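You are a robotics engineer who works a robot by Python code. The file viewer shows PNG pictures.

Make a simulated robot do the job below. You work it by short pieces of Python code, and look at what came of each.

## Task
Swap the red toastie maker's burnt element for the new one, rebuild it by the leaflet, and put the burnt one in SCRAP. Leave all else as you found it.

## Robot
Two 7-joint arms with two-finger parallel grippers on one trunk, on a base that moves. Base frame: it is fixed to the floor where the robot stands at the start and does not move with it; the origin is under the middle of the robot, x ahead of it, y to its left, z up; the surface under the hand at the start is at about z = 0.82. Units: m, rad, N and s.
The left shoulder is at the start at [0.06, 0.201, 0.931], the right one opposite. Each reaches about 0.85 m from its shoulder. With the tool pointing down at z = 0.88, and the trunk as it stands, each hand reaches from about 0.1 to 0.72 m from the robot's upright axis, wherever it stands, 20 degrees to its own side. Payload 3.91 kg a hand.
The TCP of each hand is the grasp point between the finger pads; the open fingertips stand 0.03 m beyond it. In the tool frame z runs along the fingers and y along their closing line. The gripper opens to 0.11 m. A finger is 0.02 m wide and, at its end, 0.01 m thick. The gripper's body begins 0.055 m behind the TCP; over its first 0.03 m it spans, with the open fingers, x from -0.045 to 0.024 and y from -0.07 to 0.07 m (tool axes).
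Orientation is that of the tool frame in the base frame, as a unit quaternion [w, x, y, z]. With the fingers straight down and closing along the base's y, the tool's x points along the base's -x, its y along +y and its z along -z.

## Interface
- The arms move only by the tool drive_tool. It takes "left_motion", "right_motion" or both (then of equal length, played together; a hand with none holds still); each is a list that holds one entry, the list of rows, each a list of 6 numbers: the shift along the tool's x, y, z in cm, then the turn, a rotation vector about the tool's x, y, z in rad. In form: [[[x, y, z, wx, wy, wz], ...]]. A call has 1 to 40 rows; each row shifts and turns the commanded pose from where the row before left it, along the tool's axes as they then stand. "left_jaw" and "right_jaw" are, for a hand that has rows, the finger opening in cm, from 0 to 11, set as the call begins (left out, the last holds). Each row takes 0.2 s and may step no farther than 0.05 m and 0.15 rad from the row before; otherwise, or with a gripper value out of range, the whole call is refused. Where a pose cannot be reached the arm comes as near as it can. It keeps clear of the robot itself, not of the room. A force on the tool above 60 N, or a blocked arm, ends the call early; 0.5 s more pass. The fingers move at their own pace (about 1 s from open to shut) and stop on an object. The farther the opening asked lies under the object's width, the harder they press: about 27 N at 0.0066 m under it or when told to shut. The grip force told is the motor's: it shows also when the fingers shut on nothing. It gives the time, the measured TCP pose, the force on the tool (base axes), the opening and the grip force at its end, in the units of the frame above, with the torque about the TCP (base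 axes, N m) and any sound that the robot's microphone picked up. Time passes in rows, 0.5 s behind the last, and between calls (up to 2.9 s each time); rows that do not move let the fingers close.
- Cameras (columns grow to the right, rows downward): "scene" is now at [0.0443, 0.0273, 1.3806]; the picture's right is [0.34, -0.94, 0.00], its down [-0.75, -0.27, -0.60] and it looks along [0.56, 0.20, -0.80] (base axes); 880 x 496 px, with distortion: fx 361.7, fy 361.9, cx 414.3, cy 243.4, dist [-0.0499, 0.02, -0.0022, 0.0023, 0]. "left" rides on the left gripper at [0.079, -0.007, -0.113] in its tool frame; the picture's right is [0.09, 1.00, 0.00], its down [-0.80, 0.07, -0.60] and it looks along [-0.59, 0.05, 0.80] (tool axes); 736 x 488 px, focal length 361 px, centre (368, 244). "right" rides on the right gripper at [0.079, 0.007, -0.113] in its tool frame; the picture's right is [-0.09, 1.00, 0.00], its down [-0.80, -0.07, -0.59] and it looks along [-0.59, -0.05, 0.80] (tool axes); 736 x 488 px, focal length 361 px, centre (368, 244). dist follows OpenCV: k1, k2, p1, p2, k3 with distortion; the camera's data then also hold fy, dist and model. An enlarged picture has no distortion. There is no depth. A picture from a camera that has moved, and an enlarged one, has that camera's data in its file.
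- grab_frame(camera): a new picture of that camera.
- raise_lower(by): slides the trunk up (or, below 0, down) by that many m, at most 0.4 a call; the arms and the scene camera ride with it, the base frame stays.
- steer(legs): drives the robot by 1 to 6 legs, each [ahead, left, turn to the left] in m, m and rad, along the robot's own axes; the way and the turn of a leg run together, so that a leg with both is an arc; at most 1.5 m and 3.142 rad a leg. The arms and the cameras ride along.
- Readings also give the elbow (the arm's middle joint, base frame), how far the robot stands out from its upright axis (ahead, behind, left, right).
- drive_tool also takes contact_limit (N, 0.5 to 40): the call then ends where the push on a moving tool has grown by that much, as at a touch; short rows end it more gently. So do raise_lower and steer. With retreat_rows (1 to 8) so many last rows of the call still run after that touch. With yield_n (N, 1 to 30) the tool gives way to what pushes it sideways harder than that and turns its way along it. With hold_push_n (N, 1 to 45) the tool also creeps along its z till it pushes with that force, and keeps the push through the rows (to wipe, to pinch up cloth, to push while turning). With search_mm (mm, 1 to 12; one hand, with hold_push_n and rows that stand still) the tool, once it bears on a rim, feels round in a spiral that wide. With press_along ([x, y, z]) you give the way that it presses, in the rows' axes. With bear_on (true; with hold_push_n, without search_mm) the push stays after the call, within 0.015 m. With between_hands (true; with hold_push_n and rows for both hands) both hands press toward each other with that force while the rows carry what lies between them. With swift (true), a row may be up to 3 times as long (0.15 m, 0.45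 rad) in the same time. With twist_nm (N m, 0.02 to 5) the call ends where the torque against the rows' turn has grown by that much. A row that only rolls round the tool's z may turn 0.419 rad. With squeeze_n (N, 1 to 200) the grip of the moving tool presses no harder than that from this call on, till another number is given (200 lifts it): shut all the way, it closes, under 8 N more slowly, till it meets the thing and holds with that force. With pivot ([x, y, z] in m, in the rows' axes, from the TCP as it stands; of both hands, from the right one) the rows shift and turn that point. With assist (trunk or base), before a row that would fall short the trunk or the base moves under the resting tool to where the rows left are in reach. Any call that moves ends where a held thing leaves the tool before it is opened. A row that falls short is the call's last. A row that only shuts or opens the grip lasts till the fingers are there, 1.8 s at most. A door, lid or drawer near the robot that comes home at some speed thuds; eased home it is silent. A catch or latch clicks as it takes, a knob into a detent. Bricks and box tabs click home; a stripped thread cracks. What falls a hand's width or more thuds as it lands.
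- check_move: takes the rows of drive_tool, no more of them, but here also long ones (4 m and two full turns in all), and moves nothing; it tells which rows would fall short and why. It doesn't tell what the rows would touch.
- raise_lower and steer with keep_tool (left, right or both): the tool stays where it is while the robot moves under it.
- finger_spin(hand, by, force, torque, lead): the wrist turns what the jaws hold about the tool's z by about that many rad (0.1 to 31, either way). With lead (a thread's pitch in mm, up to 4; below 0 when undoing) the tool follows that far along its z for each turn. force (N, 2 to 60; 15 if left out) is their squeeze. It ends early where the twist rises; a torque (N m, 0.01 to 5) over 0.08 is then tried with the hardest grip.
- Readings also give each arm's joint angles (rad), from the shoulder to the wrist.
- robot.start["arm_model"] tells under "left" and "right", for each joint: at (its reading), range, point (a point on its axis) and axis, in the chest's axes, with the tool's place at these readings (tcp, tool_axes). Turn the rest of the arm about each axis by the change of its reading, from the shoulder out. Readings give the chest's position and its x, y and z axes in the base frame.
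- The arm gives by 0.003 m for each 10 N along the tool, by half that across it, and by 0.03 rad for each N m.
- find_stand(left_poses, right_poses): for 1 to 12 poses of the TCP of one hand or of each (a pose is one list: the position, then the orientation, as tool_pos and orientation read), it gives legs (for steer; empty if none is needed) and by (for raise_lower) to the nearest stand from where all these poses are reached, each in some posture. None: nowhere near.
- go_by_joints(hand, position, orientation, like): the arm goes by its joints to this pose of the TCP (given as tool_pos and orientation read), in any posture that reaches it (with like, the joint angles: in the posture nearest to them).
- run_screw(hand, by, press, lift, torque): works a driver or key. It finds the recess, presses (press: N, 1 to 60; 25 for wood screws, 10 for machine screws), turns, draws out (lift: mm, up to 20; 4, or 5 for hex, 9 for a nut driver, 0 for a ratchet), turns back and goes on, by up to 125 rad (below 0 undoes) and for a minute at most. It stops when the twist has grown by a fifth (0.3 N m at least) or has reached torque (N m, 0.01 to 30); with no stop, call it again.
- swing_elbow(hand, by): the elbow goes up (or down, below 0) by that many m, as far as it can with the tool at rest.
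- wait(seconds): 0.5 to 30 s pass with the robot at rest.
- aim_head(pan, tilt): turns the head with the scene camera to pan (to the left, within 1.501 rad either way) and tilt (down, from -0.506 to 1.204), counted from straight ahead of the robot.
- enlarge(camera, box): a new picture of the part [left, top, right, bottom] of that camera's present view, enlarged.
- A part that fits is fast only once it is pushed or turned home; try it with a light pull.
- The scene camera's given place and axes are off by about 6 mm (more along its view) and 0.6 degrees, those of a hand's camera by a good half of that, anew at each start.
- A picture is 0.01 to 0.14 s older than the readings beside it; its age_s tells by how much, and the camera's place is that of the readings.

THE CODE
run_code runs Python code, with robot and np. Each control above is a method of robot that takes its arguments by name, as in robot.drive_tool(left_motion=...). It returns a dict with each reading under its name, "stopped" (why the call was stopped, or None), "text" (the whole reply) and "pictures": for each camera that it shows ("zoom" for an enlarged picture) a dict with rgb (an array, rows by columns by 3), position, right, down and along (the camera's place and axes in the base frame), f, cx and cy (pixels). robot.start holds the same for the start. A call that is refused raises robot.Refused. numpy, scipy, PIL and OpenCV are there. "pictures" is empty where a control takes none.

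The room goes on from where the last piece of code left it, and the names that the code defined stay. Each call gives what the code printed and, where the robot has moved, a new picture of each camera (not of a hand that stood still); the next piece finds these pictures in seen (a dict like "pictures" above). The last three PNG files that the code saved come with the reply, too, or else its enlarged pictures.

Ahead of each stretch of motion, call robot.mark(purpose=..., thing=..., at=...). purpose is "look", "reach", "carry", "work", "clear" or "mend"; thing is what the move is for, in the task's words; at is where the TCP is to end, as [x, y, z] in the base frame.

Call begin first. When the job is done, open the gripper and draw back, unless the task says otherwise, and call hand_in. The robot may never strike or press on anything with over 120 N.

Request:
begin()

```text
The code runs in /workdir/runs/start0.
t: 0.0
left_tool_pos: [0.2858, 0.3885, 0.9817]
left_orientation: [-0.001, 0.0, 1.0, 0.0]
left_ft_force: [-0.8, 0.0, -0.2]
left_moment: [0.0, 0.02, 0.03]
left_finger_gap: 0.11
left_finger_force: 0.0
left_joint angles: [0.36, -0.209, -0.005, 1.864, -0.333, 1.37, -0.316]
left_elbow: [-0.0059, 0.2892, 1.2506]
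right_tool_pos: [0.3031, 0.06, 0.9942]
right_orientation: [0.0, 0.0, 1.0, 0.0]
right_ft_force: [0.2, -0.5, -0.8]
right_moment: [0.0, 0.04, 0.01]
right_finger_gap: 0.1099
right_finger_force: 0.0
right_joint angles: [-0.796, 0.431, 0.204, 1.632, -0.278, 1.396, 1.086]
right_elbow: [0.1581, -0.2109, 1.2543]
trunk travel left (down, up): [-0.375, 0.215]
robot x, y, heading: [0.0008, -0.0032, -0.002]
stands out: [0.353, 0.287, 0.457, 0.298]
chest position: [0.0004, 0.0002, 0.9306]
chest axes: [[1.0, 0.0, -0.0009], [0.0, 1.0, -0.0009], [0.0009, 0.0009, 1.0]]
head pan, tilt: [0.344, 0.927]
at 0 s; pictures: scene, right, left
```

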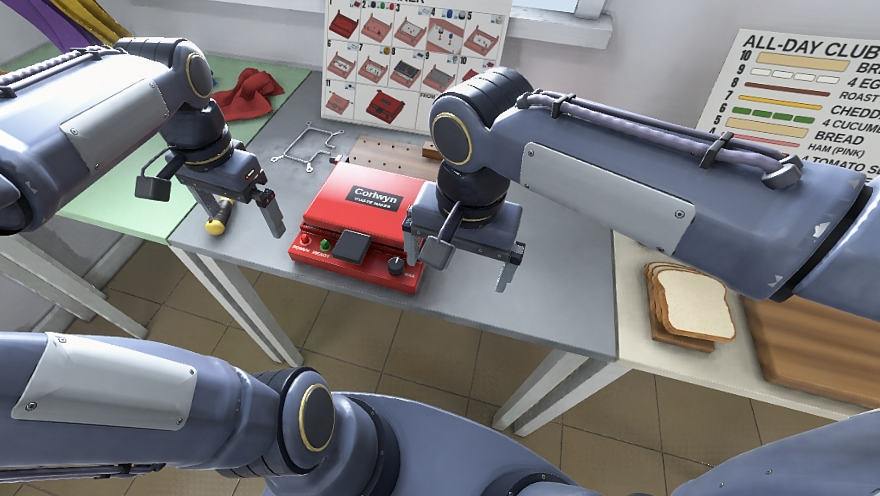

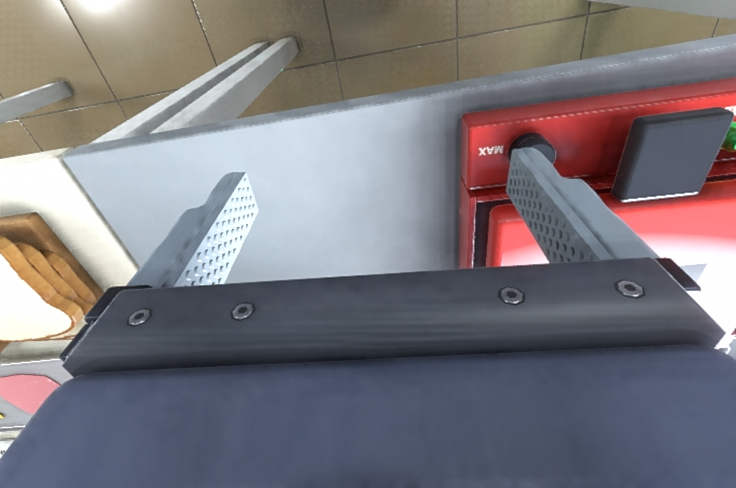

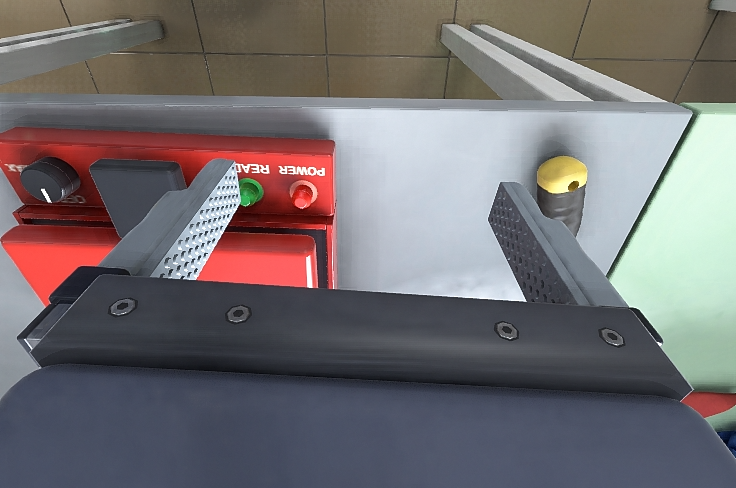

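```python
from PIL import Image
print(robot.start.keys())
print(robot.start['arm_model'])
r=robot.enlarge(camera="scene", box=[310,0,530,140])
Image.fromarray(r['pictures']['zoom']['rgb']).save('z1.png')
print(r['text'])
r=robot.enlarge(camera="scene", box=[240,100,460,240])
Image.fromarray(r['pictures']['zoom']['rgb']).save('z2.png')
r=robot.enlarge(camera="scene", box=[250,180,470,320])
Image.fromarray(r['pictures']['zoom']['rgb']).save('z3.png')
print({k:v for k,v in r['pictures']['zoom'].items() if k!='rgb'})
```

```text
dict_keys(['stopped', 'text', 't', 'left_tool_pos', 'left_orientation', 'left_ft_force', 'left_moment', 'left_finger_gap', 'left_finger_force', 'left_joint angles', 'left_elbow', 'right_tool_pos', 'right_orientation', 'right_ft_force', 'right_moment', 'right_finger_gap', 'right_finger_force', 'right_joint angles', 'right_elbow', 'trunk travel left (down, up)', 'robot x, y, heading', 'stands out', 'chest position', 'chest axes', 'head pan, tilt', 'pictures', 'arm_model'])
{'left': {'at': [0.35901, -0.21014, -0.00436, 1.86314, -0.33406, 1.37096, -0.3159], 'range': [[-2.25147, 2.25147], [-1.46608, 2.05949], [-2.56563, 2.56563], [0.03491, 2.6529], [-2.86234, 2.86234], [-2.00713, 2.00713], [-3.00197, 3.00197]], 'point': [[0.0593, 0.1455, -0.1508], [0.0592, 0.2006, 0.0004], [0.0393, 0.2275, 0.0962], [-0.0071, 0.2904, 0.3195], [0.0859, 0.3208, 0.2998], [0.2836, 0.3854, 0.2579], [0.2836, 0.3855, 0.1879]], 'axis': [[-0.0008, 0.3421, 0.9397], [-0.3511, 0.8798, -0.3206], [0.1962, -0.2657, -0.9439], [-0.3551, 0.878, -0.3209], [-0.9318, -0.3046, 0.1974], [-0.3106, 0.9505, 0.0005], [-0.0009, -0.0009, 1.0]], 'slides': [False, False, False, False, False, False, False], 'tcp': [0.2838, 0.3856, 0.0529], 'tool_axes': [[-1.0, 0.0001, -0.0009], [0.0001, 1.0, 0.0009], [0.0009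, 0.0009, -1.0]]}, 'right': {'at': [-0.79587, 0.4304, 0.20438, 1.63101, -0.27716, 1.39557, 1.08559], 'range': [[-2.25147, 2.25147], [-1.46608, 2.05949], [-2.56563, 2.56563], [0.03491, 2.6529], [-2.86234, 2.86234], [-2.00713, 2.00713], [-3.00197, 3.00197]], 'point': [[0.0593, -0.1469, -0.151], [0.0592, -0.2022, 0.0001], [0.0887, -0.2055, 0.0971], [0.1575, -0.2132, 0.3233], [0.2034, -0.1262, 0.306], [0.3009, 0.0586, 0.2692], [0.3009, 0.0587, 0.1992]], 'axis': [[0.0008, 0.3437, -0.9391], [-0.7147, 0.6571, 0.2399], [0.2911, -0.0324, 0.9562], [-0.8289, 0.4905, 0.269], [0.4593, 0.8712, -0.1733], [-0.8846, 0.4663, -0.0005], [0.0009, 0.0008, -1.0]], 'slides': [False, False, False, False, False, False, False], 'tcp': [0.3011, 0.0588, 0.0642], 'tool_axes': [[-1.0, 0.0, -0.0009], [0.0, 1.0, 0.0008], [0.0009, 0.0008, -1.0]]}}
3.45 times; it has an f, cx and cy of its own
{'position': array([0.0443, 0.0273, 1.3806]), 'right': array([ 3.367e-01, -9.416e-01,  5.000e-04]), 'down': array([-0.7537, -0.2698, -0.5993]), 'along': array([ 0.5644,  0.2014, -0.8005]), 'f': 1268.0, 'cx': 634.6, 'cy': 224.2, 'age_s': 0.039}
at 0 s; pictures: z1.png, z2.png, z3.png
```

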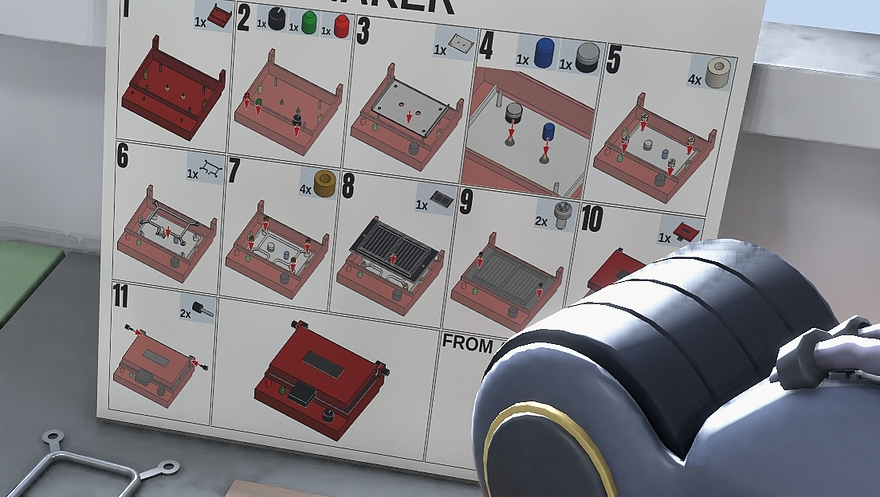

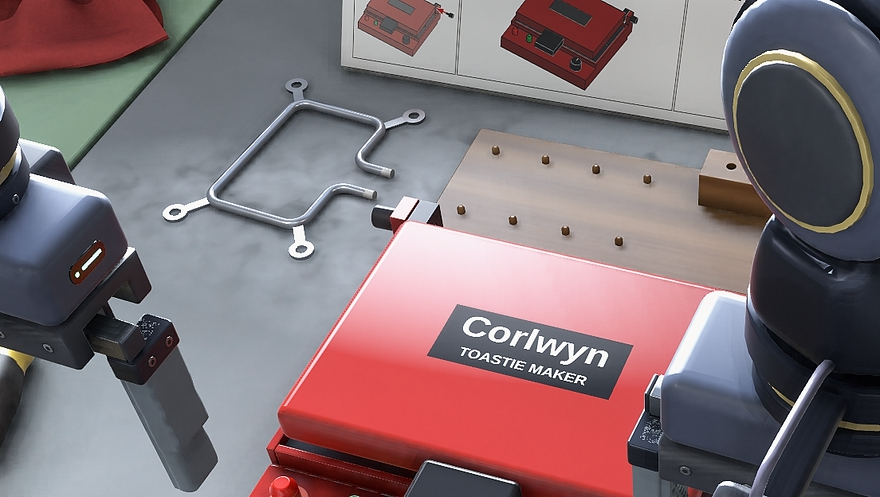

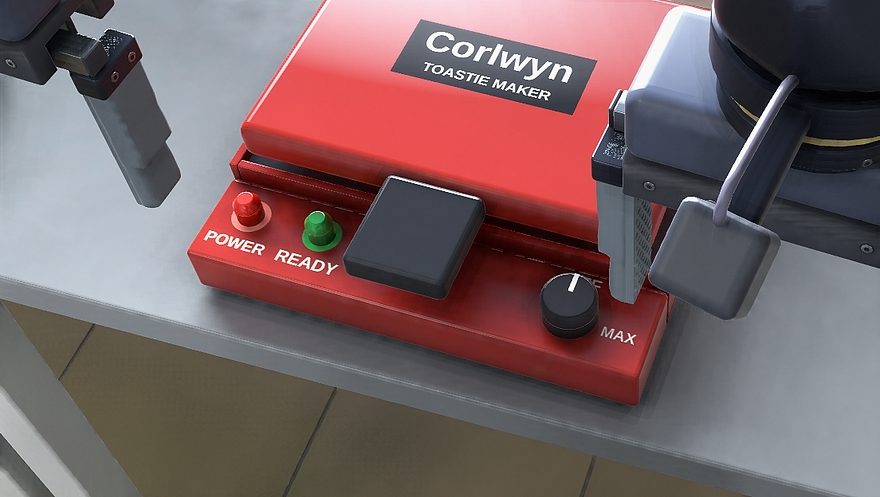

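```python
def zoom(cam, box, name):
    r=robot.enlarge(camera=cam, box=box)
    p=r['pictures']['zoom']
    Image.fromarray(p['rgb']).save(name)
    return p
zoom("scene",[325,0,425,60],'z1.png')
zoom("scene",[410,0,515,65],'z2.png')
zoom("scene",[322,42,432,112],'z3.png');
```

```text
at 0 s; pictures: z1.png, z2.png, z3.png
```

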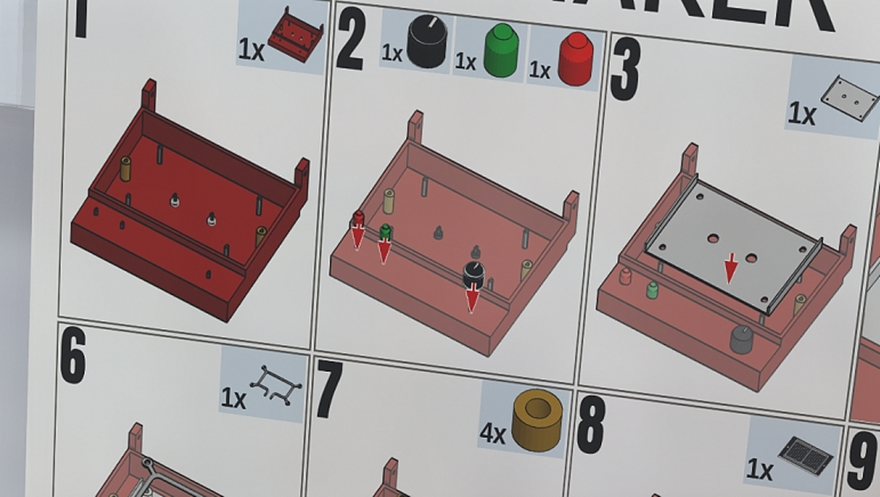

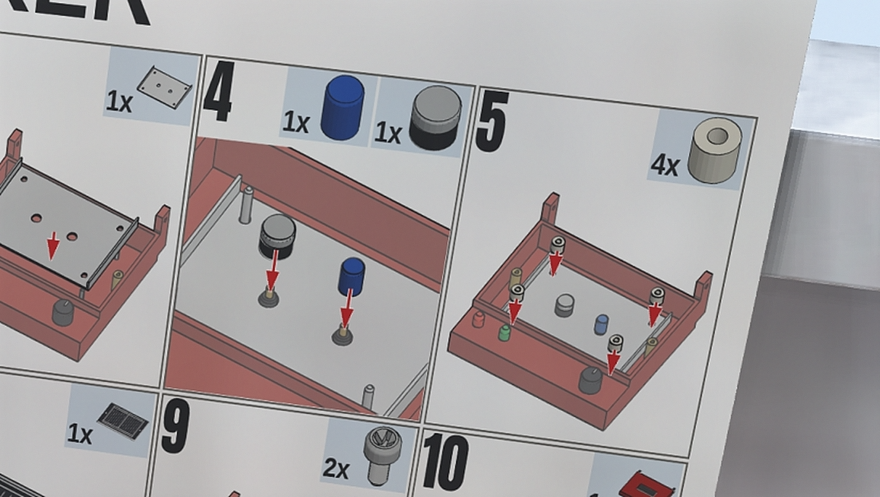

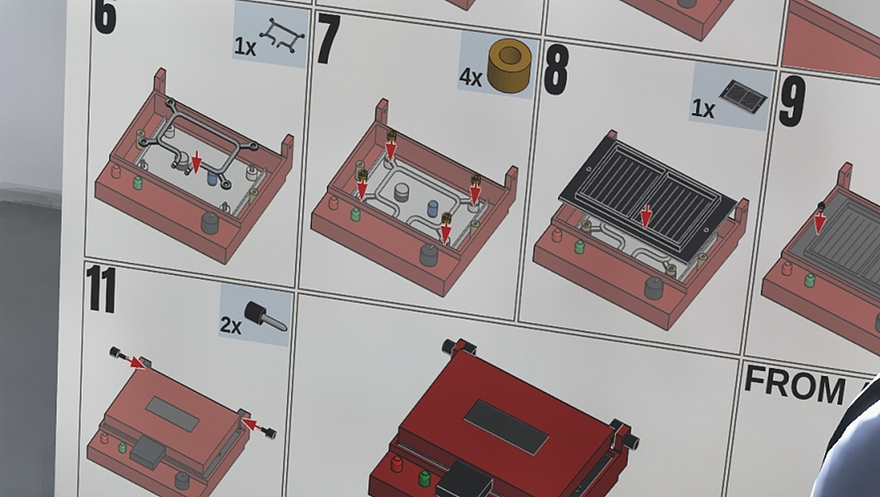

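```python
robot.mark(purpose="look", thing="SCRAP and leaflet", at=[0.3031,0.06,0.9942])
r=robot.aim_head(pan=0.1, tilt=0.6)
print(r['text'])
```

```text
t: 1.2
left_tool_pos: [0.2858, 0.389, 0.9819]
left_orientation: [-0.001, 0.0, 1.0, -0.001]
left_ft_force: [0.5, 0.1, 0.5]
left_moment: [-0.02, 0.0, 0.0]
left_finger_gap: 0.11
left_finger_force: 0.0
left_joint angles: [0.36, -0.209, -0.005, 1.861, -0.333, 1.372, -0.318]
left_elbow: [-0.0059, 0.2917, 1.2498]
right_tool_pos: [0.3033, 0.0601, 0.9941]
right_orientation: [-0.001, 0.0, 1.0, 0.0]
right_ft_force: [0.4, 0.1, -0.2]
right_moment: [0.03, 0.0, -0.01]
right_finger_gap: 0.1099
right_finger_force: 0.0
right_joint angles: [-0.796, 0.431, 0.204, 1.63, -0.278, 1.396, 1.086]
right_elbow: [0.1581, -0.2109, 1.2543]
trunk travel left (down, up): [-0.375, 0.215]
robot x, y, heading: [0.0008, -0.0032, -0.002]
stands out: [0.354, 0.287, 0.458, 0.298]
chest position: [0.0004, 0.0002, 0.9306]
chest axes: [[1.0, 0.0, -0.0009], [0.0, 1.0, -0.0009], [0.0009, 0.0009, 1.0]]
head pan, tilt: [0.099, 0.599]
at 1 s; pictures: scene
```

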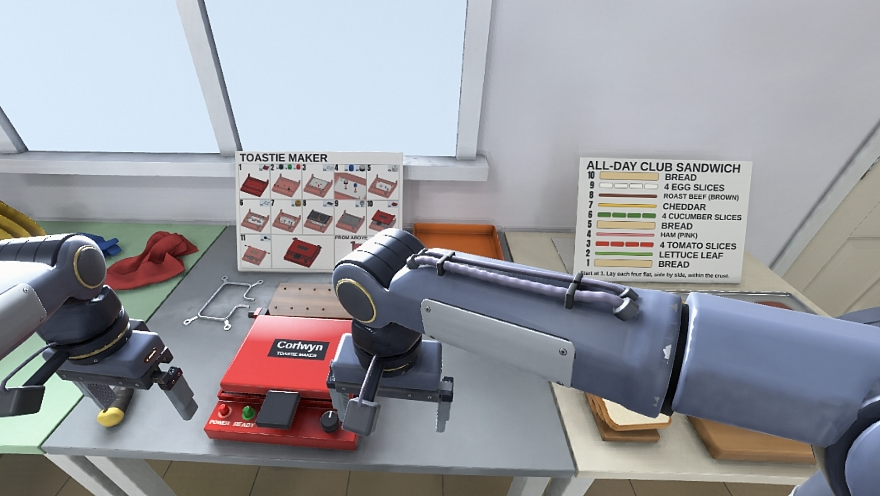

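```python
import cv2
from scipy.spatial.transform import Rotation as Rot, Slerp
np.set_printoptions(precision=4, suppress=True, linewidth=150)
def ray(p,u,v):
    if 'dist' in p and p['dist'] is not None:
        K=np.array([[p['f'],0,p['cx']],[0,p.get('fy',p['f']),p['cy']],[0,0,1.]])
        x,y=cv2.undistortPoints(np.array([[[u,v]]],float),K,np.array(p['dist'],float))[0,0]
    else:
        x=(u-p['cx'])/p['f']; y=(v-p['cy'])/p['f']
    d=np.array(p['along'])+x*np.array(p['right'])+y*np.array(p['down'])
    return np.array(p['position'],float), d/np.linalg.norm(d)
def onz(p,u,v,z):
    o,d=ray(p,u,v); return o+d*(z-o[2])/d[2]
def proj(p,X):
    X=np.array(X,float)-p['position']
    c=np.array([X@p['right'],X@p['down'],X@p['along']])
    if 'dist' in p and p['dist'] is not None:
        K=np.array([[p['f'],0,p['cx']],[0,p.get('fy',p['f']),p['cy']],[0,0,1.]])
        return cv2.projectPoints(c[None],np.zeros(3),np.zeros(3),K,np.array(p['dist'],float))[0][0,0]
    return np.array([p['cx']+p['f']*c[0]/c[2],p['cy']+p['f']*c[1]/c[2]])
def tri(*obs):
    A=np.zeros((3,3));b=np.zeros(3);rs=[]
    for p,u,v in obs:
        o,d=ray(p,u,v);M=np.eye(3)-np.outer(d,d);A+=M;b+=M@o;rs.append((o,M))
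    X=np.linalg.solve(A,b)
    return X,[round(float(np.linalg.norm(M@(X-o))),4) for o,M in rs]
S0=robot.start['pictures']
print({k:v for k,v in S0['scene'].items() if k!='rgb'})
print({k:v for k,v in S0['left'].items() if k!='rgb'})
S1=seen['scene']
print('knob',tri((S0['scene'],396,263),(S0['left'],44,182)))
print('redlamp',tri((S0['scene'],305,238),(S0['left'],301,201)))
print('corner FL top',tri((S0['scene'],289,249),(S0['left'],334,156)))
print('corner FR top',tri((S0['scene'],415,283),(S0['right'],466,122)))
print('table corner',tri((S0['scene'],167,241),(S0['left'],692,113)),tri((S0['scene'],615,359),(S0['right'],63,155)))
for n,uv in dict(el1=(308,170),el2=(275,159),el3=(308,123),el4=(342,132),driver=(215,226),boardTL=(361,136)).items():
    print(n,onz(S0['scene'],*uv,0.82))
for n,uv in dict(trayTL=(413,223),trayTR=(497,225),leafL=(238,270),tableBR=(505,230),tableBL=(226,226)).items():
    print(n,onz(S1,*uv,0.83))
zoom("scene",[230,145,410,280],'z1.png');
```

```text
{'position': array([0.0443, 0.0273, 1.3806]), 'right': array([ 0.3367, -0.9416,  0.0005]), 'down': array([-0.7537, -0.2698, -0.5993]), 'along': array([ 0.5644,  0.2014, -0.8005]), 'f': 361.7, 'cx': 414.3, 'cy': 243.4, 'fy': 361.9, 'dist': array([-0.0499,  0.02  , -0.0022,  0.0023,  0.    ]), 'model': 'radial', 'age_s': 0.039}
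{'position': array([0.2084, 0.3803, 1.0952]), 'right': array([-0.0878,  0.9961, -0.0013]), 'down': array([0.8014, 0.0714, 0.5938]), 'along': array([ 0.5917,  0.0512, -0.8046]), 'f': 361.2, 'cx': 368.0, 'cy': 244.0, 'age_s': 0.046}
knob (array([0.3452, 0.169 , 0.8745]), [0.0059, 0.0059])
redlamp (array([0.3449, 0.3433, 0.8699]), [0.0039, 0.0039])
corner FL top (array([0.3159, 0.3643, 0.8603]), [0.0068, 0.0068])
corner FR top (array([0.2719, 0.1047, 0.9701]), [0.0032, 0.0032])
table corner (array([0.259 , 0.5864, 0.865 ]), [0.001, 0.001]) (array([ 0.3279, -0.2072,  0.8142]), [0.0054, 0.0054])
el1 [0.5552 0.4696 0.82  ]
el2 [0.563 0.564 0.82 ]
el3 [0.7146 0.5616 0.82  ]
el4 [0.7093 0.4597 0.82  ]
driver [0.3434 0.5665 0.82  ]
boardTL [0.7103 0.4071 0.82  ]
trayTL [1.0164 0.1084 0.83  ]
trayTR [ 1.0303 -0.1489  0.83  ]
leafL [0.7382 0.5358 0.83  ]
tableBR [ 1.0036 -0.1703  0.83  ]
tableBL [0.9413 0.6826 0.83  ]
at 1 s; pictures: z1.png
```

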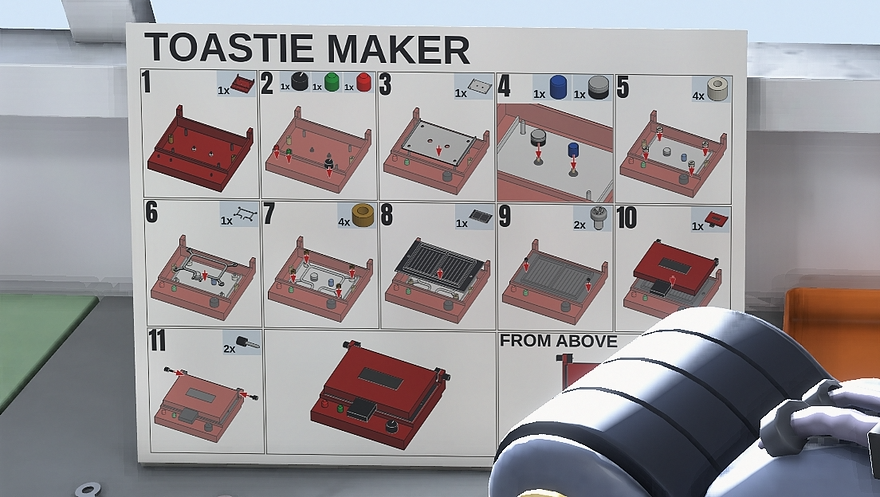

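```python
ST={}
def upd(r):
    for k,v in r.items():
        if k not in('pictures','text'): ST[k]=v
    return r
upd(r)
def q2R(q): return Rot.from_quat([q[1],q[2],q[3],q[0]]).as_matrix()
def R2q(R):
    x,y,z,w=Rot.from_matrix(R).as_quat(); return [w,x,y,z]
def pose(h): return np.array(ST[h+'_tool_pos'],float), q2R(ST[h+'_orientation'])
RD=np.array([[-1,0,0],[0,1,0],[0,0,-1.]])
def Rz(a): return Rot.from_euler('z',a,degrees=True).as_matrix()
def Ry(a): return Rot.from_euler('y',a,degrees=True).as_matrix()
def Rx(a): return Rot.from_euler('x',a,degrees=True).as_matrix()
def down(yaw): return Rz(yaw)@RD
def path(start,wps,step=0.04,rstep=0.13):
    """wps: list of (pos,R or None[,step]); returns list of absolute poses"""
    P=[];p0,R0=start
    for w in wps:
        p1=np.array(w[0],float) if w[0] is not None else p0; R1=w[1] if len(w)>1 and w[1] is not None else R0
        s=w[2] if len(w)>2 else step
        rv=Rot.from_matrix(R0.T@R1).as_rotvec()
        n=max(1,int(np.ceil(max(np.linalg.norm(p1-p0)/s,np.linalg.norm(rv)/rstep)-1e-6)))
        for i in range(1,n+1):
            P.append((p0+(p1-p0)*i/n, R0@Rot.from_rotvec(rv*i/n).as_matrix()))
        p0,R0=p1,R1
    return P
def torows(start,P):
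    p0,R0=start;rows=[]
    for p,R in P:
        rows.append([float(x) for x in list(R0.T@(p-p0)*100)+list(Rot.from_matrix(R0.T@R).as_rotvec())])
        p0,R0=p,R
    return rows
def show(r,hs=('left','right')):
    print('t',r.get('t'),'stopped:',r.get('stopped'))
    for h in hs:
        R=q2R(r[h+'_orientation'])
        print(' ',h,np.array(r[h+'_tool_pos']),'z',R[:,2].round(3),'y',R[:,1].round(3),'F',r[h+'_ft_force'],'M',r[h+'_moment'],'gap',r[h+'_finger_gap'],'gf',r[h+'_finger_force'])
    keys=set(r.keys())
    for line in r['text'].split('\n'):
        k=line.split(':')[0]
        if k not in robot.start and line.strip(): print('  >>',line)
def mv(h,wps,jaw=None,step=0.04,hold=0,pre=0,**kw):
    s=pose(h);rows=[[0.]*6]*pre+torows(s,path(s,wps,step))+[[0.]*6]*hold
    a={h+'_motion':[rows]}
    if jaw is not None:a[h+'_jaw']=jaw
    r=upd(robot.drive_tool(**a,**kw));show(r,(h,));return r
def mv2(wl,wr,jl=None,jr=None,step=0.04,hold=0,**kw):
    a={};rs={}
    for h,w in(('left',wl),('right',wr)):
        s=pose(h);rs[h]=torows(s,path(s,w,step))
    n=max(len(v) for v in rs.values())+hold
    for h in rs:a[h+'_motion']=[rs[h]+[[0.]*6]*(n-len(rs[h]))]
    if jl is not None:a['left_jaw']=jl
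    if jr is not None:a['right_jaw']=jr
    r=upd(robot.drive_tool(**a,**kw));show(r);return r
def chk(h,wps,start=None):
    s=pose(h);rows=torows(s,path(s,wps,0.3,0.8))
    r=robot.check_move(**{h+'_motion':[rows]});print(r['text']);return r
upd(robot.start)
ST.update({'left_tool_pos':[0.2858,0.389,0.9819],'right_tool_pos':[0.3033,0.0601,0.9941]})
print(robot.start['right_orientation'],robot.start['right_tool_pos'])
robot.mark(purpose="look", thing="toastie maker", at=[0.36,-0.17,1.0])
r=mv('right',[([0.36,-0.17,1.0],down(0))])
```

```text
[0.0, 0.0, 1.0, 0.0] [0.3031, 0.06, 0.9942]
t 3.3 stopped: None
  right [ 0.3598 -0.1689  1.0008] z [-0.002  0.    -1.   ] y [0. 1. 0.] F [1.0, -0.4, -0.7] M [0.02, -0.02, 0.0] gap 0.1099 gf 0.0
  >> right joints allow a turn about the tool's z of: [2.443, -3.491]
at 3 s; pictures: scene, right
```

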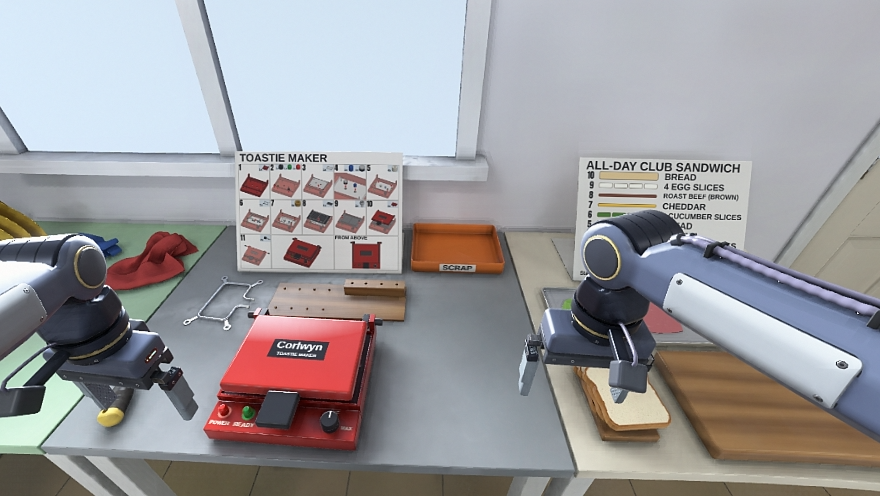

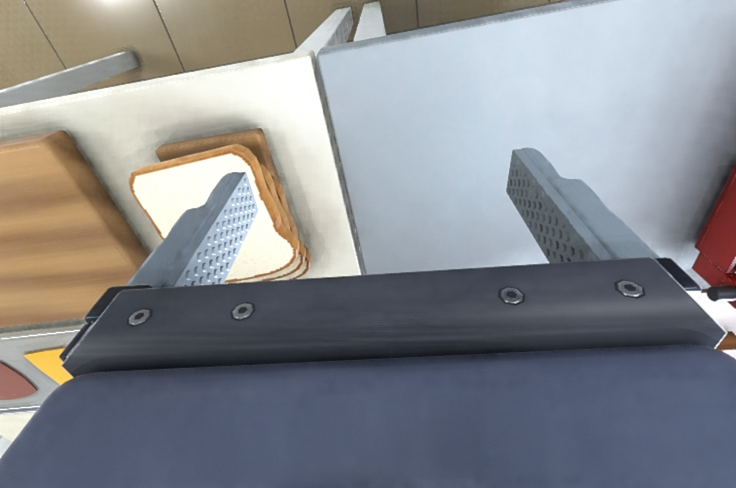

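```python
S2=seen['scene']
Za=zoom("scene",[240,265,420,345],'z1.png')
Zb=zoom("scene",[190,300,400,455],'z2.png')
Zc=zoom("scene",[310,195,410,275],'z3.png')
```

```text
at 3 s; pictures: z1.png, z2.png, z3.png
```

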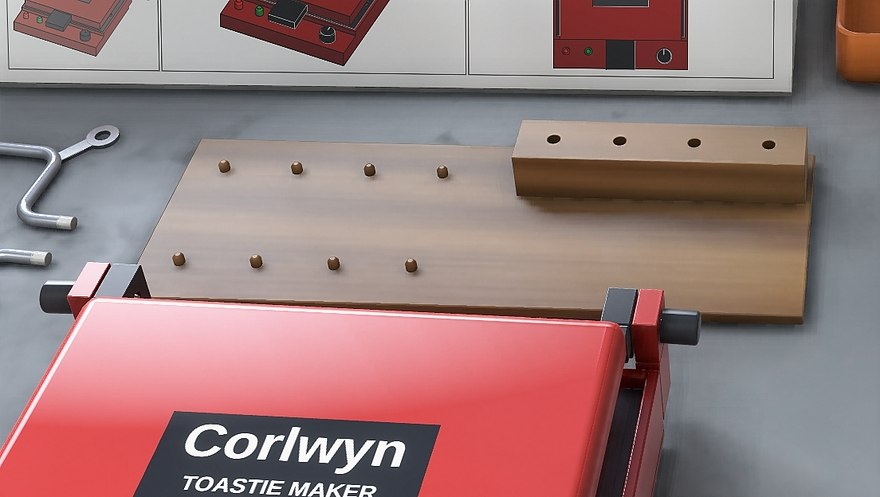

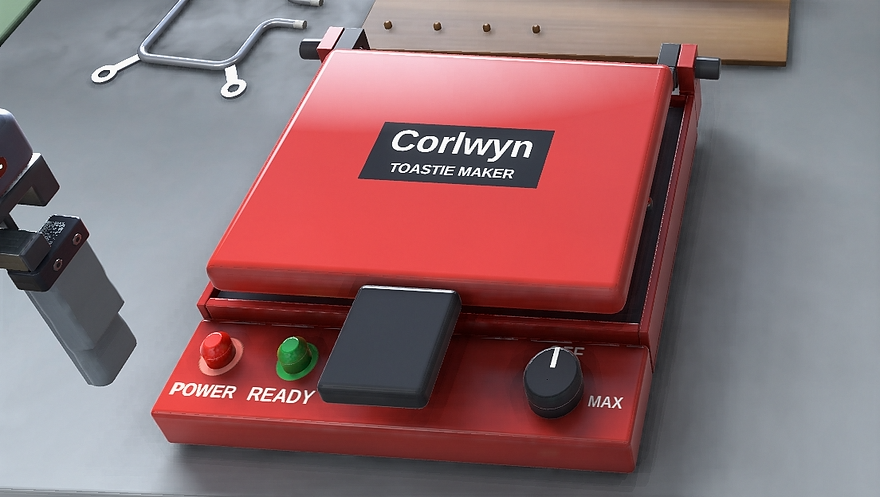

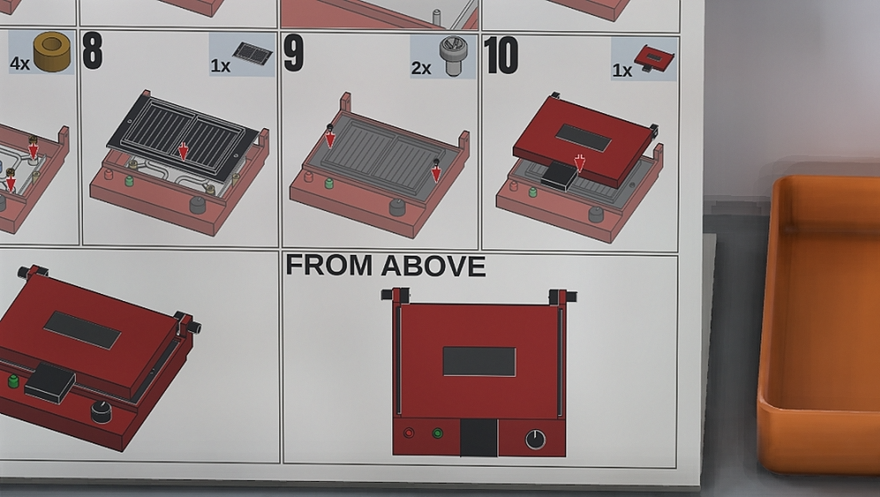

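```python
Zd=zoom("scene",[355,305,395,335],'z1.png')
Ze=zoom("scene",[300,197,370,237],'z2.png')
Zf=zoom("scene",[60,360,200,450],'z3.png')
```

```text
at 3 s; pictures: z1.png, z2.png, z3.png
```

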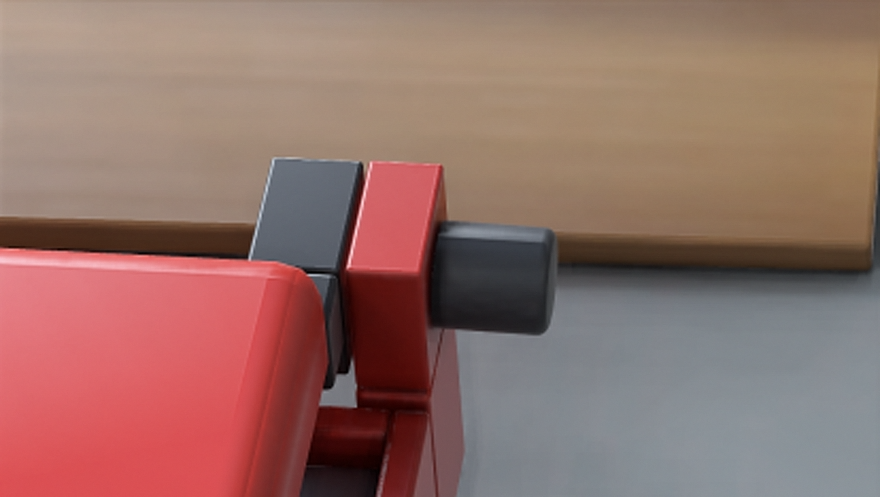

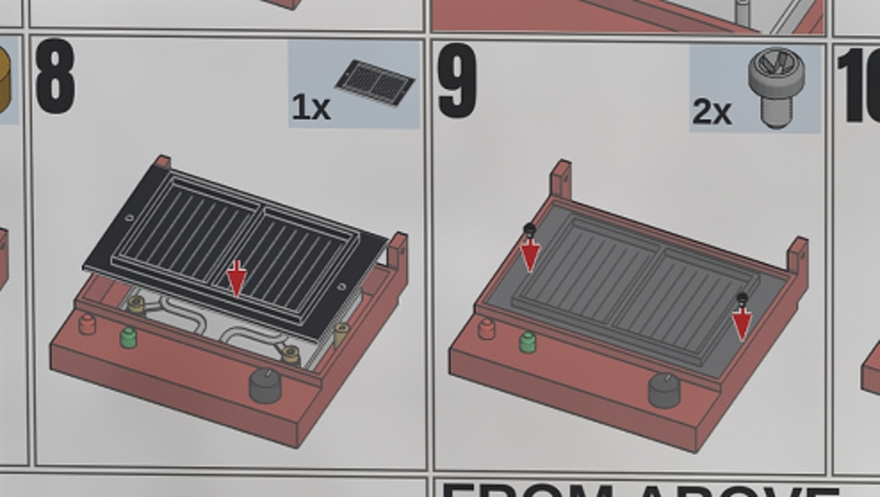

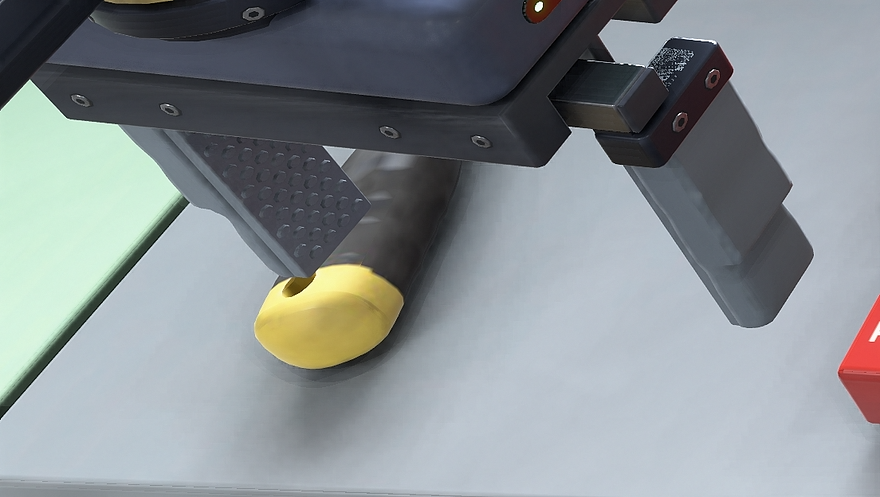

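```python
Zg=zoom("scene",[240,300,280,330],'z1.png')
Zh=zoom("scene",[238,197,308,237],'z2.png')
Zi=zoom("left",[480,130,660,300],'z3.png')
```

```text
at 3 s; pictures: z1.png, z2.png, z3.png
```

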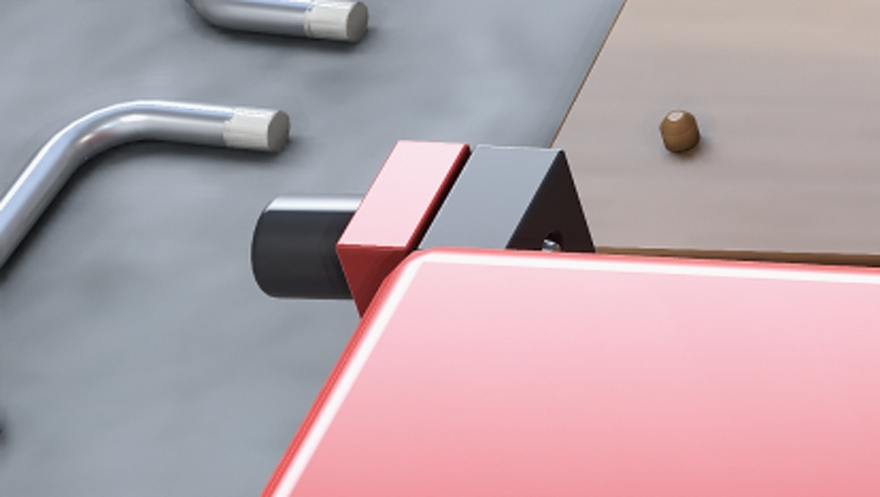

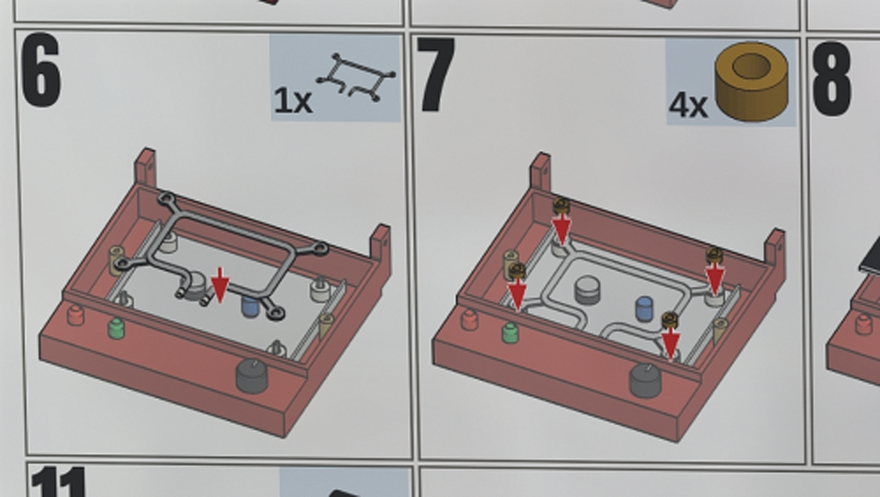

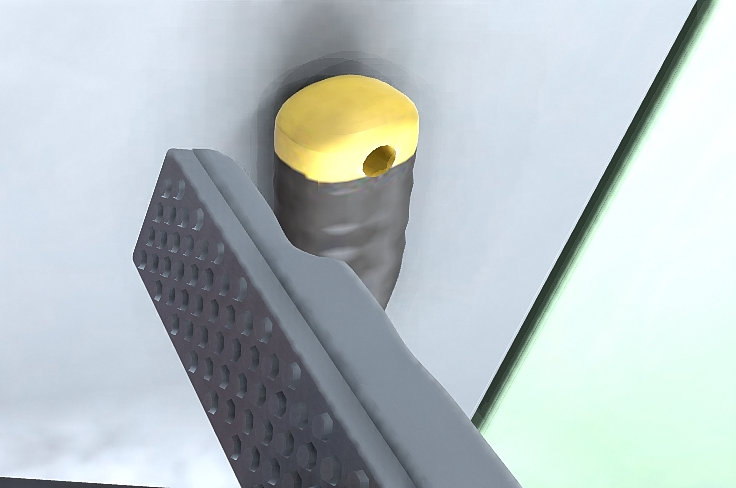

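```python
Zj=zoom("right",[640,250,736,330],'z1.png')
Zk=zoom("scene",[170,265,280,340],'z2.png')
Zl=zoom("scene",[400,215,520,285],'z3.png')
for z in (0.82,0.85,0.86,0.87,0.88,0.89):
    print(z,'Rpin end',onz(Zd,548,281,z),'Lpin end',onz(Zg,262,247,z),'FL',onz(Zb,152,411,z),'FR',onz(Zb,632,443,z),'FRbot',onz(Zb,634,472,z))
```

```text
0.82 Rpin end [0.6089 0.1342 0.82  ] Lpin end [0.5981 0.4402 0.82  ] FL [0.3379 0.3922 0.82  ] FR [0.3468 0.1343 0.82  ] FRbot [0.3328 0.1299 0.82  ]
0.85 Rpin end [0.5811 0.1278 0.85  ] Lpin end [0.5709 0.4182 0.85  ] FL [0.324  0.3727 0.85  ] FR [0.3324 0.128  0.85  ] FRbot [0.3191 0.1238 0.85  ]
0.86 Rpin end [0.5719 0.1257 0.86  ] Lpin end [0.5618 0.4109 0.86  ] FL [0.3193 0.3662 0.86  ] FR [0.3276 0.1258 0.86  ] FRbot [0.3145 0.1217 0.86  ]
0.87 Rpin end [0.5626 0.1236 0.87  ] Lpin end [0.5527 0.4036 0.87  ] FL [0.3147 0.3597 0.87  ] FR [0.3228 0.1237 0.87  ] FRbot [0.3099 0.1197 0.87  ]
0.88 Rpin end [0.5534 0.1215 0.88  ] Lpin end [0.5436 0.3963 0.88  ] FL [0.31   0.3532 0.88  ] FR [0.318  0.1216 0.88  ] FRbot [0.3054 0.1176 0.88  ]
0.89 Rpin end [0.5441 0.1193 0.89  ] Lpin end [0.5346 0.389  0.89  ] FL [0.3054 0.3467 0.89  ] FR [0.3132 0.1195 0.89  ] FRbot [0.3008 0.1156 0.89  ]
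at 3 s; pictures: z1.png, z2.png, z3.png
```

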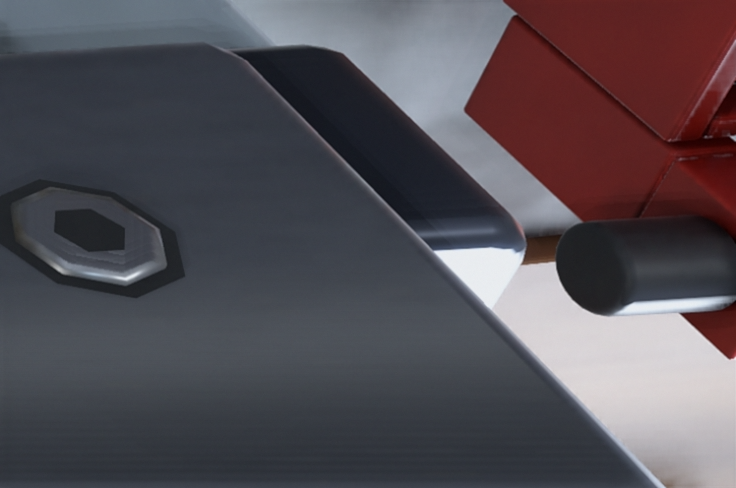

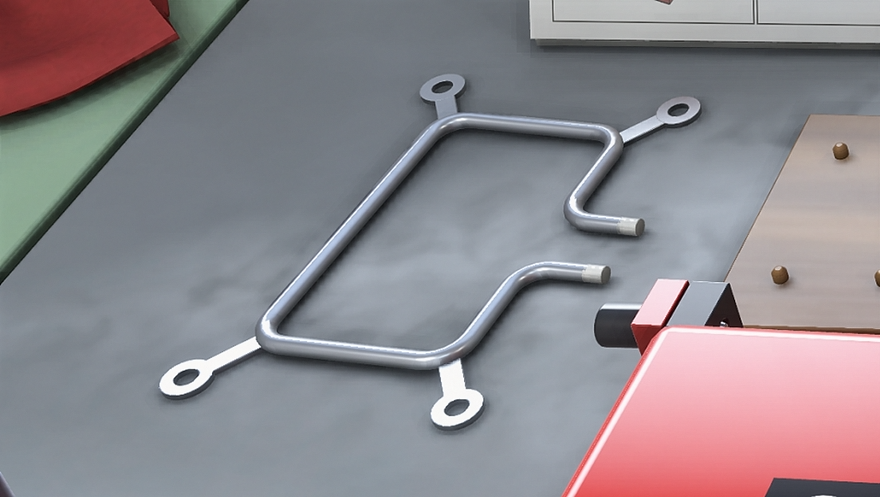

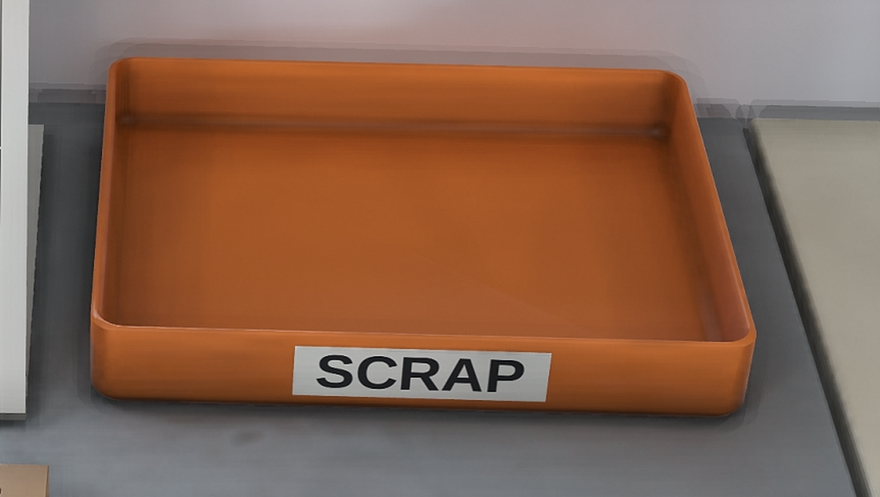

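```python
print('Rpin end',tri((Zd,547,281),(Zj,592,268)))
print('legL',onz(S0['scene'],297,364,0),'legR',onz(S0['scene'],497,425,0),'legR2',onz(S0['scene'],520,435,0))
print('table front',onz(S2,40,449,.82),onz(S2,574,472,.82))
for n,uv in dict(h1=(553,139),h2=(619,141),h3=(694,143),h4=(768,145)).items(): print(n,onz(Za,*uv,.85))
for uv in [(224,167),(297,168),(369,170),(442,172),(179,259),(256,261),(334,263),(411,265)]: print('peg',onz(Za,*uv,.83))
for uv in [(443,88),(678,111),(186,377),(457,408),(640,227),(603,274)]: print('el',onz(Zk,*uv,.823))
for uv in [(110,60),(685,72),(92,322),(755,343)]: print('tray',onz(Zl,*uv,.86))
for uv in [(97,395),(745,412)]: print('traybot',onz(Zl,*uv,.82))
print('leaflet',onz(Za,792,95,.82),onz(Zk,533,42,.82))
def tp(p,R): return [float(x) for x in list(p)+list(R2q(R))]
print(robot.find_stand(left_poses=[tp([0.55,0.39,0.89],down(-90)),tp([0.68,0.38,0.85],down(0)),tp([0.35,0.53,0.84],down(0))],right_poses=[tp([0.55,0.12,0.89],down(90)),tp([0.68,0.15,0.87],down(0))]))
```

```text
Rpin end (array([0.5355, 0.1195, 0.889 ]), [0.007, 0.007])
legL [0.3177 0.6053 0.    ] legR [ 0.3662 -0.165   0.    ] legR2 [ 0.3608 -0.247   0.    ]
table front [0.2771 0.6356 0.82  ] [ 0.3325 -0.2066  0.82  ]
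h1 [0.6972 0.22   0.85  ]
h2 [0.6989 0.1874 0.85  ]
h3 [0.7011 0.1506 0.85  ]
h4 [0.7032 0.1143 0.85  ]
peg [0.6828 0.3857 0.83  ]
peg [0.6856 0.3492 0.83  ]
peg [0.6877 0.313  0.83  ]
peg [0.6899 0.2764 0.83  ]
peg [0.6185 0.3811 0.83  ]
peg [0.6208 0.3448 0.83  ]
peg [0.6231 0.308  0.83  ]
peg [0.6254 0.2719 0.83  ]
el [0.7111 0.5598 0.823 ]
el [0.7069 0.4619 0.823 ]
el [0.5586 0.565  0.823 ]
el [0.5545 0.4666 0.823 ]
el [0.6436 0.4464 0.823 ]
el [0.6193 0.4483 0.823 ]
tray [0.9647 0.1007 0.86  ]
tray [ 0.9786 -0.1346  0.86  ]
tray [0.7859 0.0891 0.86  ]
tray [ 0.7968 -0.1437  0.86  ]
traybot [0.7947 0.0884 0.82  ]
traybot [ 0.8081 -0.1469  0.82  ]
leaflet [0.779  0.1128 0.82  ] [0.7453 0.5419 0.82  ]
{'stopped': None, 'text': 'legs: [[0.225, 0.15, 0.0]]\nby: -0.1', 'legs': [[0.225, 0.15, 0.0]], 'by': -0.1, 'pictures': {}}
at 3 s; pictures: scene
```

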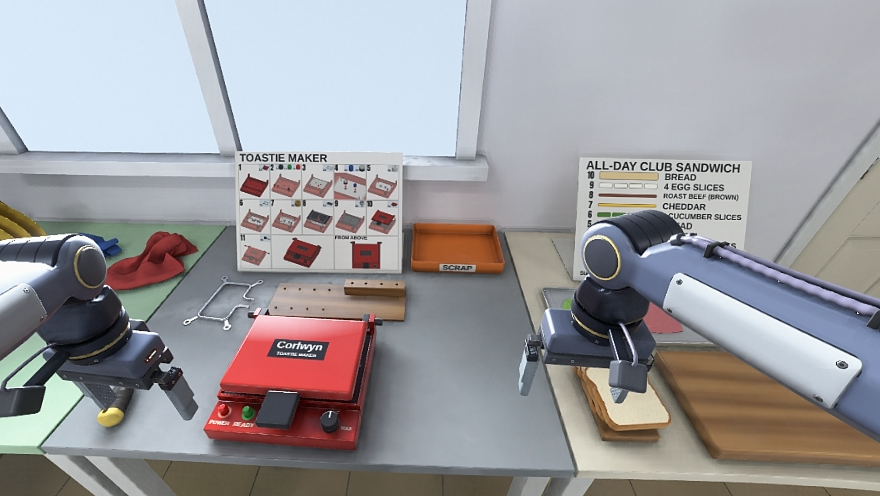

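```python
from scipy.optimize import least_squares
AM=robot.start['arm_model']
def fk(h,q,full=False):
    m=AM[h];R=np.eye(3);t=np.zeros(3);pts=[]
    for i in range(7):
        a=np.array(m['axis'][i]);a/=np.linalg.norm(a);p=np.array(m['point'][i])
        pts.append(R@p+t)
        Ri=Rot.from_rotvec(a*(q[i]-m['at'][i])).as_matrix();ti=p-Ri@p
        t=R@ti+t;R=R@Ri
    P=R@np.array(m['tcp'])+t;RR=R@np.array(m['tool_axes']).T
    return (P,RR,np.array(pts)) if full else (P,RR)
def chest(): return np.array(ST['chest position']),np.array(ST['chest axes']).T
def ik(h,p,R,q0=None,ch=None,w=0.02):
    c,C=ch if ch is not None else chest()
    pl=C.T@(np.array(p)-c);Rl=C.T@R
    rg=np.array(AM[h]['range']);q0=np.clip(np.array(ST[h+'_joint angles'] if q0 is None else q0),rg[:,0]+.051,rg[:,1]-.051)
    def f(q,q0,w):
        P,RR=fk(h,q);return np.r_[(P-pl)*10,Rot.from_matrix(RR@Rl.T).as_rotvec()*2,w*(q-q0)]
    s=least_squares(f,q0,bounds=(rg[:,0]+.05,rg[:,1]-.05),args=(q0,w),max_nfev=60)
    e=f(s.x,q0,0)
    return s.x,round(float(np.linalg.norm(e[:3])/10),4),round(float(np.linalg.norm(e[3:6])/2),3)
print(fk('right',ST['right_joint angles'])[0]+chest()[0])
for cx,cy,cz in[(0.0,0.24,0.93),(0.08,0.22,0.93),(0.08,0.22,0.88),(0.12,0.22,0.93)]:
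    ch=(np.array([cx,cy,cz]),np.eye(3));print('stand',cx,cy,cz)
    for h,p,R in[('left',[0.55,0.39,0.89],down(-90)),('left',[0.55,0.39,0.89],down(90)),('left',[0.68,0.38,0.85],down(0)),('left',[0.62,0.3,0.85],down(0)),('right',[0.55,0.12,0.89],down(90)),('right',[0.68,0.15,0.87],down(0)),('right',[0.34,0.25,0.9],down(0)),('right',[0.34,-0.05,0.85],down(0)),('right',[0.85,0.0,0.87],Ry(-30)@down(0))]:
        q,e,er=ik(h,p,R,ch=ch);print('  ',h,p,q.round(2),e,er)
```

```text
[ 0.3583 -0.1704  1.0018]
stand 0.0 0.24 0.93
   left [0.55, 0.39, 0.89] [-0.03  0.71  0.3   1.29 -0.55  1.31 -1.12] 0.0 0.0
   left [0.55, 0.39, 0.89] [-0.38  0.71 -0.29  1.29 -0.17  1.23  1.78] 0.0 0.0
   left [0.68, 0.38, 0.85] [-0.16  1.22 -0.01  0.42 -0.34  1.56  0.17] 0.0001 0.001
   left [0.62, 0.3, 0.85] [-0.3   1.04 -0.    0.86 -0.34  1.36  0.39] 0.0 0.0
   right [0.55, 0.12, 0.89] [-0.12  0.74  0.26  1.27 -0.52  1.31 -1.07] 0.0 0.0
   right [0.68, 0.15, 0.87] [-0.25  1.32 -0.01  0.2  -0.33  1.69  0.21] 0.0003 0.001
   right [0.34, 0.25, 0.9] [-0.69  0.47  0.07  1.84 -0.32  1.1   0.94] 0.0 0.0
   right [0.34, -0.05, 0.85] [-0.08  0.11 -0.24  2.12 -0.41  0.91  0.1 ] 0.0 0.0
   right [0.85, 0.0, 0.87] [-0.    1.37  0.    0.08 -0.33  1.04 -0.04] 0.027 0.122
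stand 0.08 0.22 0.93
   left [0.55, 0.39, 0.89] [ 0.05  0.48  0.34  1.64 -0.53  1.2  -1.07] 0.0 0.0
   left [0.55, 0.39, 0.89] [-0.37  0.47 -0.23  1.64 -0.27  1.11  1.86] 0.0 0.0
   left [0.68, 0.38, 0.85] [-0.15  0.87  0.    1.09 -0.36  1.26  0.27] 0.0 0.0
   left [0.62, 0.3, 0.85] [-0.3   0.79  0.02  1.33 -0.37  1.16  0.49] 0.0 0.0
   right [0.55, 0.12, 0.89] [-0.16  0.56  0.28  1.6  -0.51  1.2  -0.93] 0.0 0.0
   right [0.68, 0.15, 0.87] [-0.32  0.95 -0.01  0.97 -0.33  1.35  0.4 ] 0.0 0.0
   right [0.34, 0.25, 0.9] [-0.83  0.4   0.14  1.99 -0.28  1.07  1.14] 0.0 0.0
   right [0.34, -0.05, 0.85] [-0.19 -0.13 -0.27  2.37 -0.49  0.93  0.22] 0.0 0.0
   right [0.85, 0.0, 0.87] [-0.04  1.09 -0.01  0.61 -0.4   0.94  0.1 ] 0.0001 0.0
stand 0.08 0.22 0.88
   left [0.55, 0.39, 0.89] [ 0.02  0.43  0.36  1.55 -0.49  1.33 -1.1 ] 0.0 0.0
   left [0.55, 0.39, 0.89] [-0.35  0.41 -0.15  1.55 -0.3   1.27  1.89] 0.0 0.0
   left [0.68, 0.38, 0.85] [-0.17  0.82  0.01  1.01 -0.36  1.39  0.26] 0.0 0.0
   left [0.62, 0.3, 0.85] [-0.32  0.74  0.04  1.26 -0.37  1.29  0.48] 0.0 0.0
   right [0.55, 0.12, 0.89] [-0.2   0.51  0.27  1.51 -0.46  1.33 -0.97] 0.0 0.0
   right [0.68, 0.15, 0.87] [-0.34  0.92 -0.    0.87 -0.33  1.48  0.39] 0.0 0.0
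   right [0.34, 0.25, 0.9] [-0.83  0.33  0.18  1.89 -0.26  1.23  1.13] 0.0 0.0
   right [0.34, -0.05, 0.85] [-0.26 -0.24 -0.23  2.27 -0.45  1.15  0.23] 0.0 0.0
   right [0.85, 0.0, 0.87] [-0.07  1.08 -0.01  0.49 -0.38  1.08  0.07] 0.0001 0.0
stand 0.12 0.22 0.93
   left [0.55, 0.39, 0.89] [ 0.06  0.38  0.36  1.79 -0.52  1.15 -1.04] 0.0 0.0
   left [0.55, 0.39, 0.89] [ 2.   -1.12  1.47  1.79  0.83  1.35  0.94] 0.0 0.0
   left [0.68, 0.38, 0.85] [-0.15  0.75  0.01  1.3  -0.38  1.18  0.32] 0.0 0.0
   left [0.62, 0.3, 0.85] [-0.32  0.69  0.03  1.51 -0.39  1.09  0.55] 0.0 0.0
   right [0.55, 0.12, 0.89] [-0.18  0.47  0.28  1.74 -0.49  1.15 -0.89] 0.0 0.0
   right [0.68, 0.15, 0.87] [-0.34  0.83 -0.01  1.19 -0.34  1.25  0.46] 0.0 0.0
   right [0.34, 0.25, 0.9] [-0.89  0.35  0.18  2.07 -0.26  1.05  1.24] 0.0 0.0
   right [0.34, -0.05, 0.85] [-0.22 -0.28 -0.29  2.47 -0.52  0.98  0.25] 0.0 0.0
   right [0.85, 0.0, 0.87] [-0.05  0.92 -0.02  0.93 -0.44  0.8   0.18] 0.0 0.0
at 3 s; pictures: none, as the robot has not moved
```

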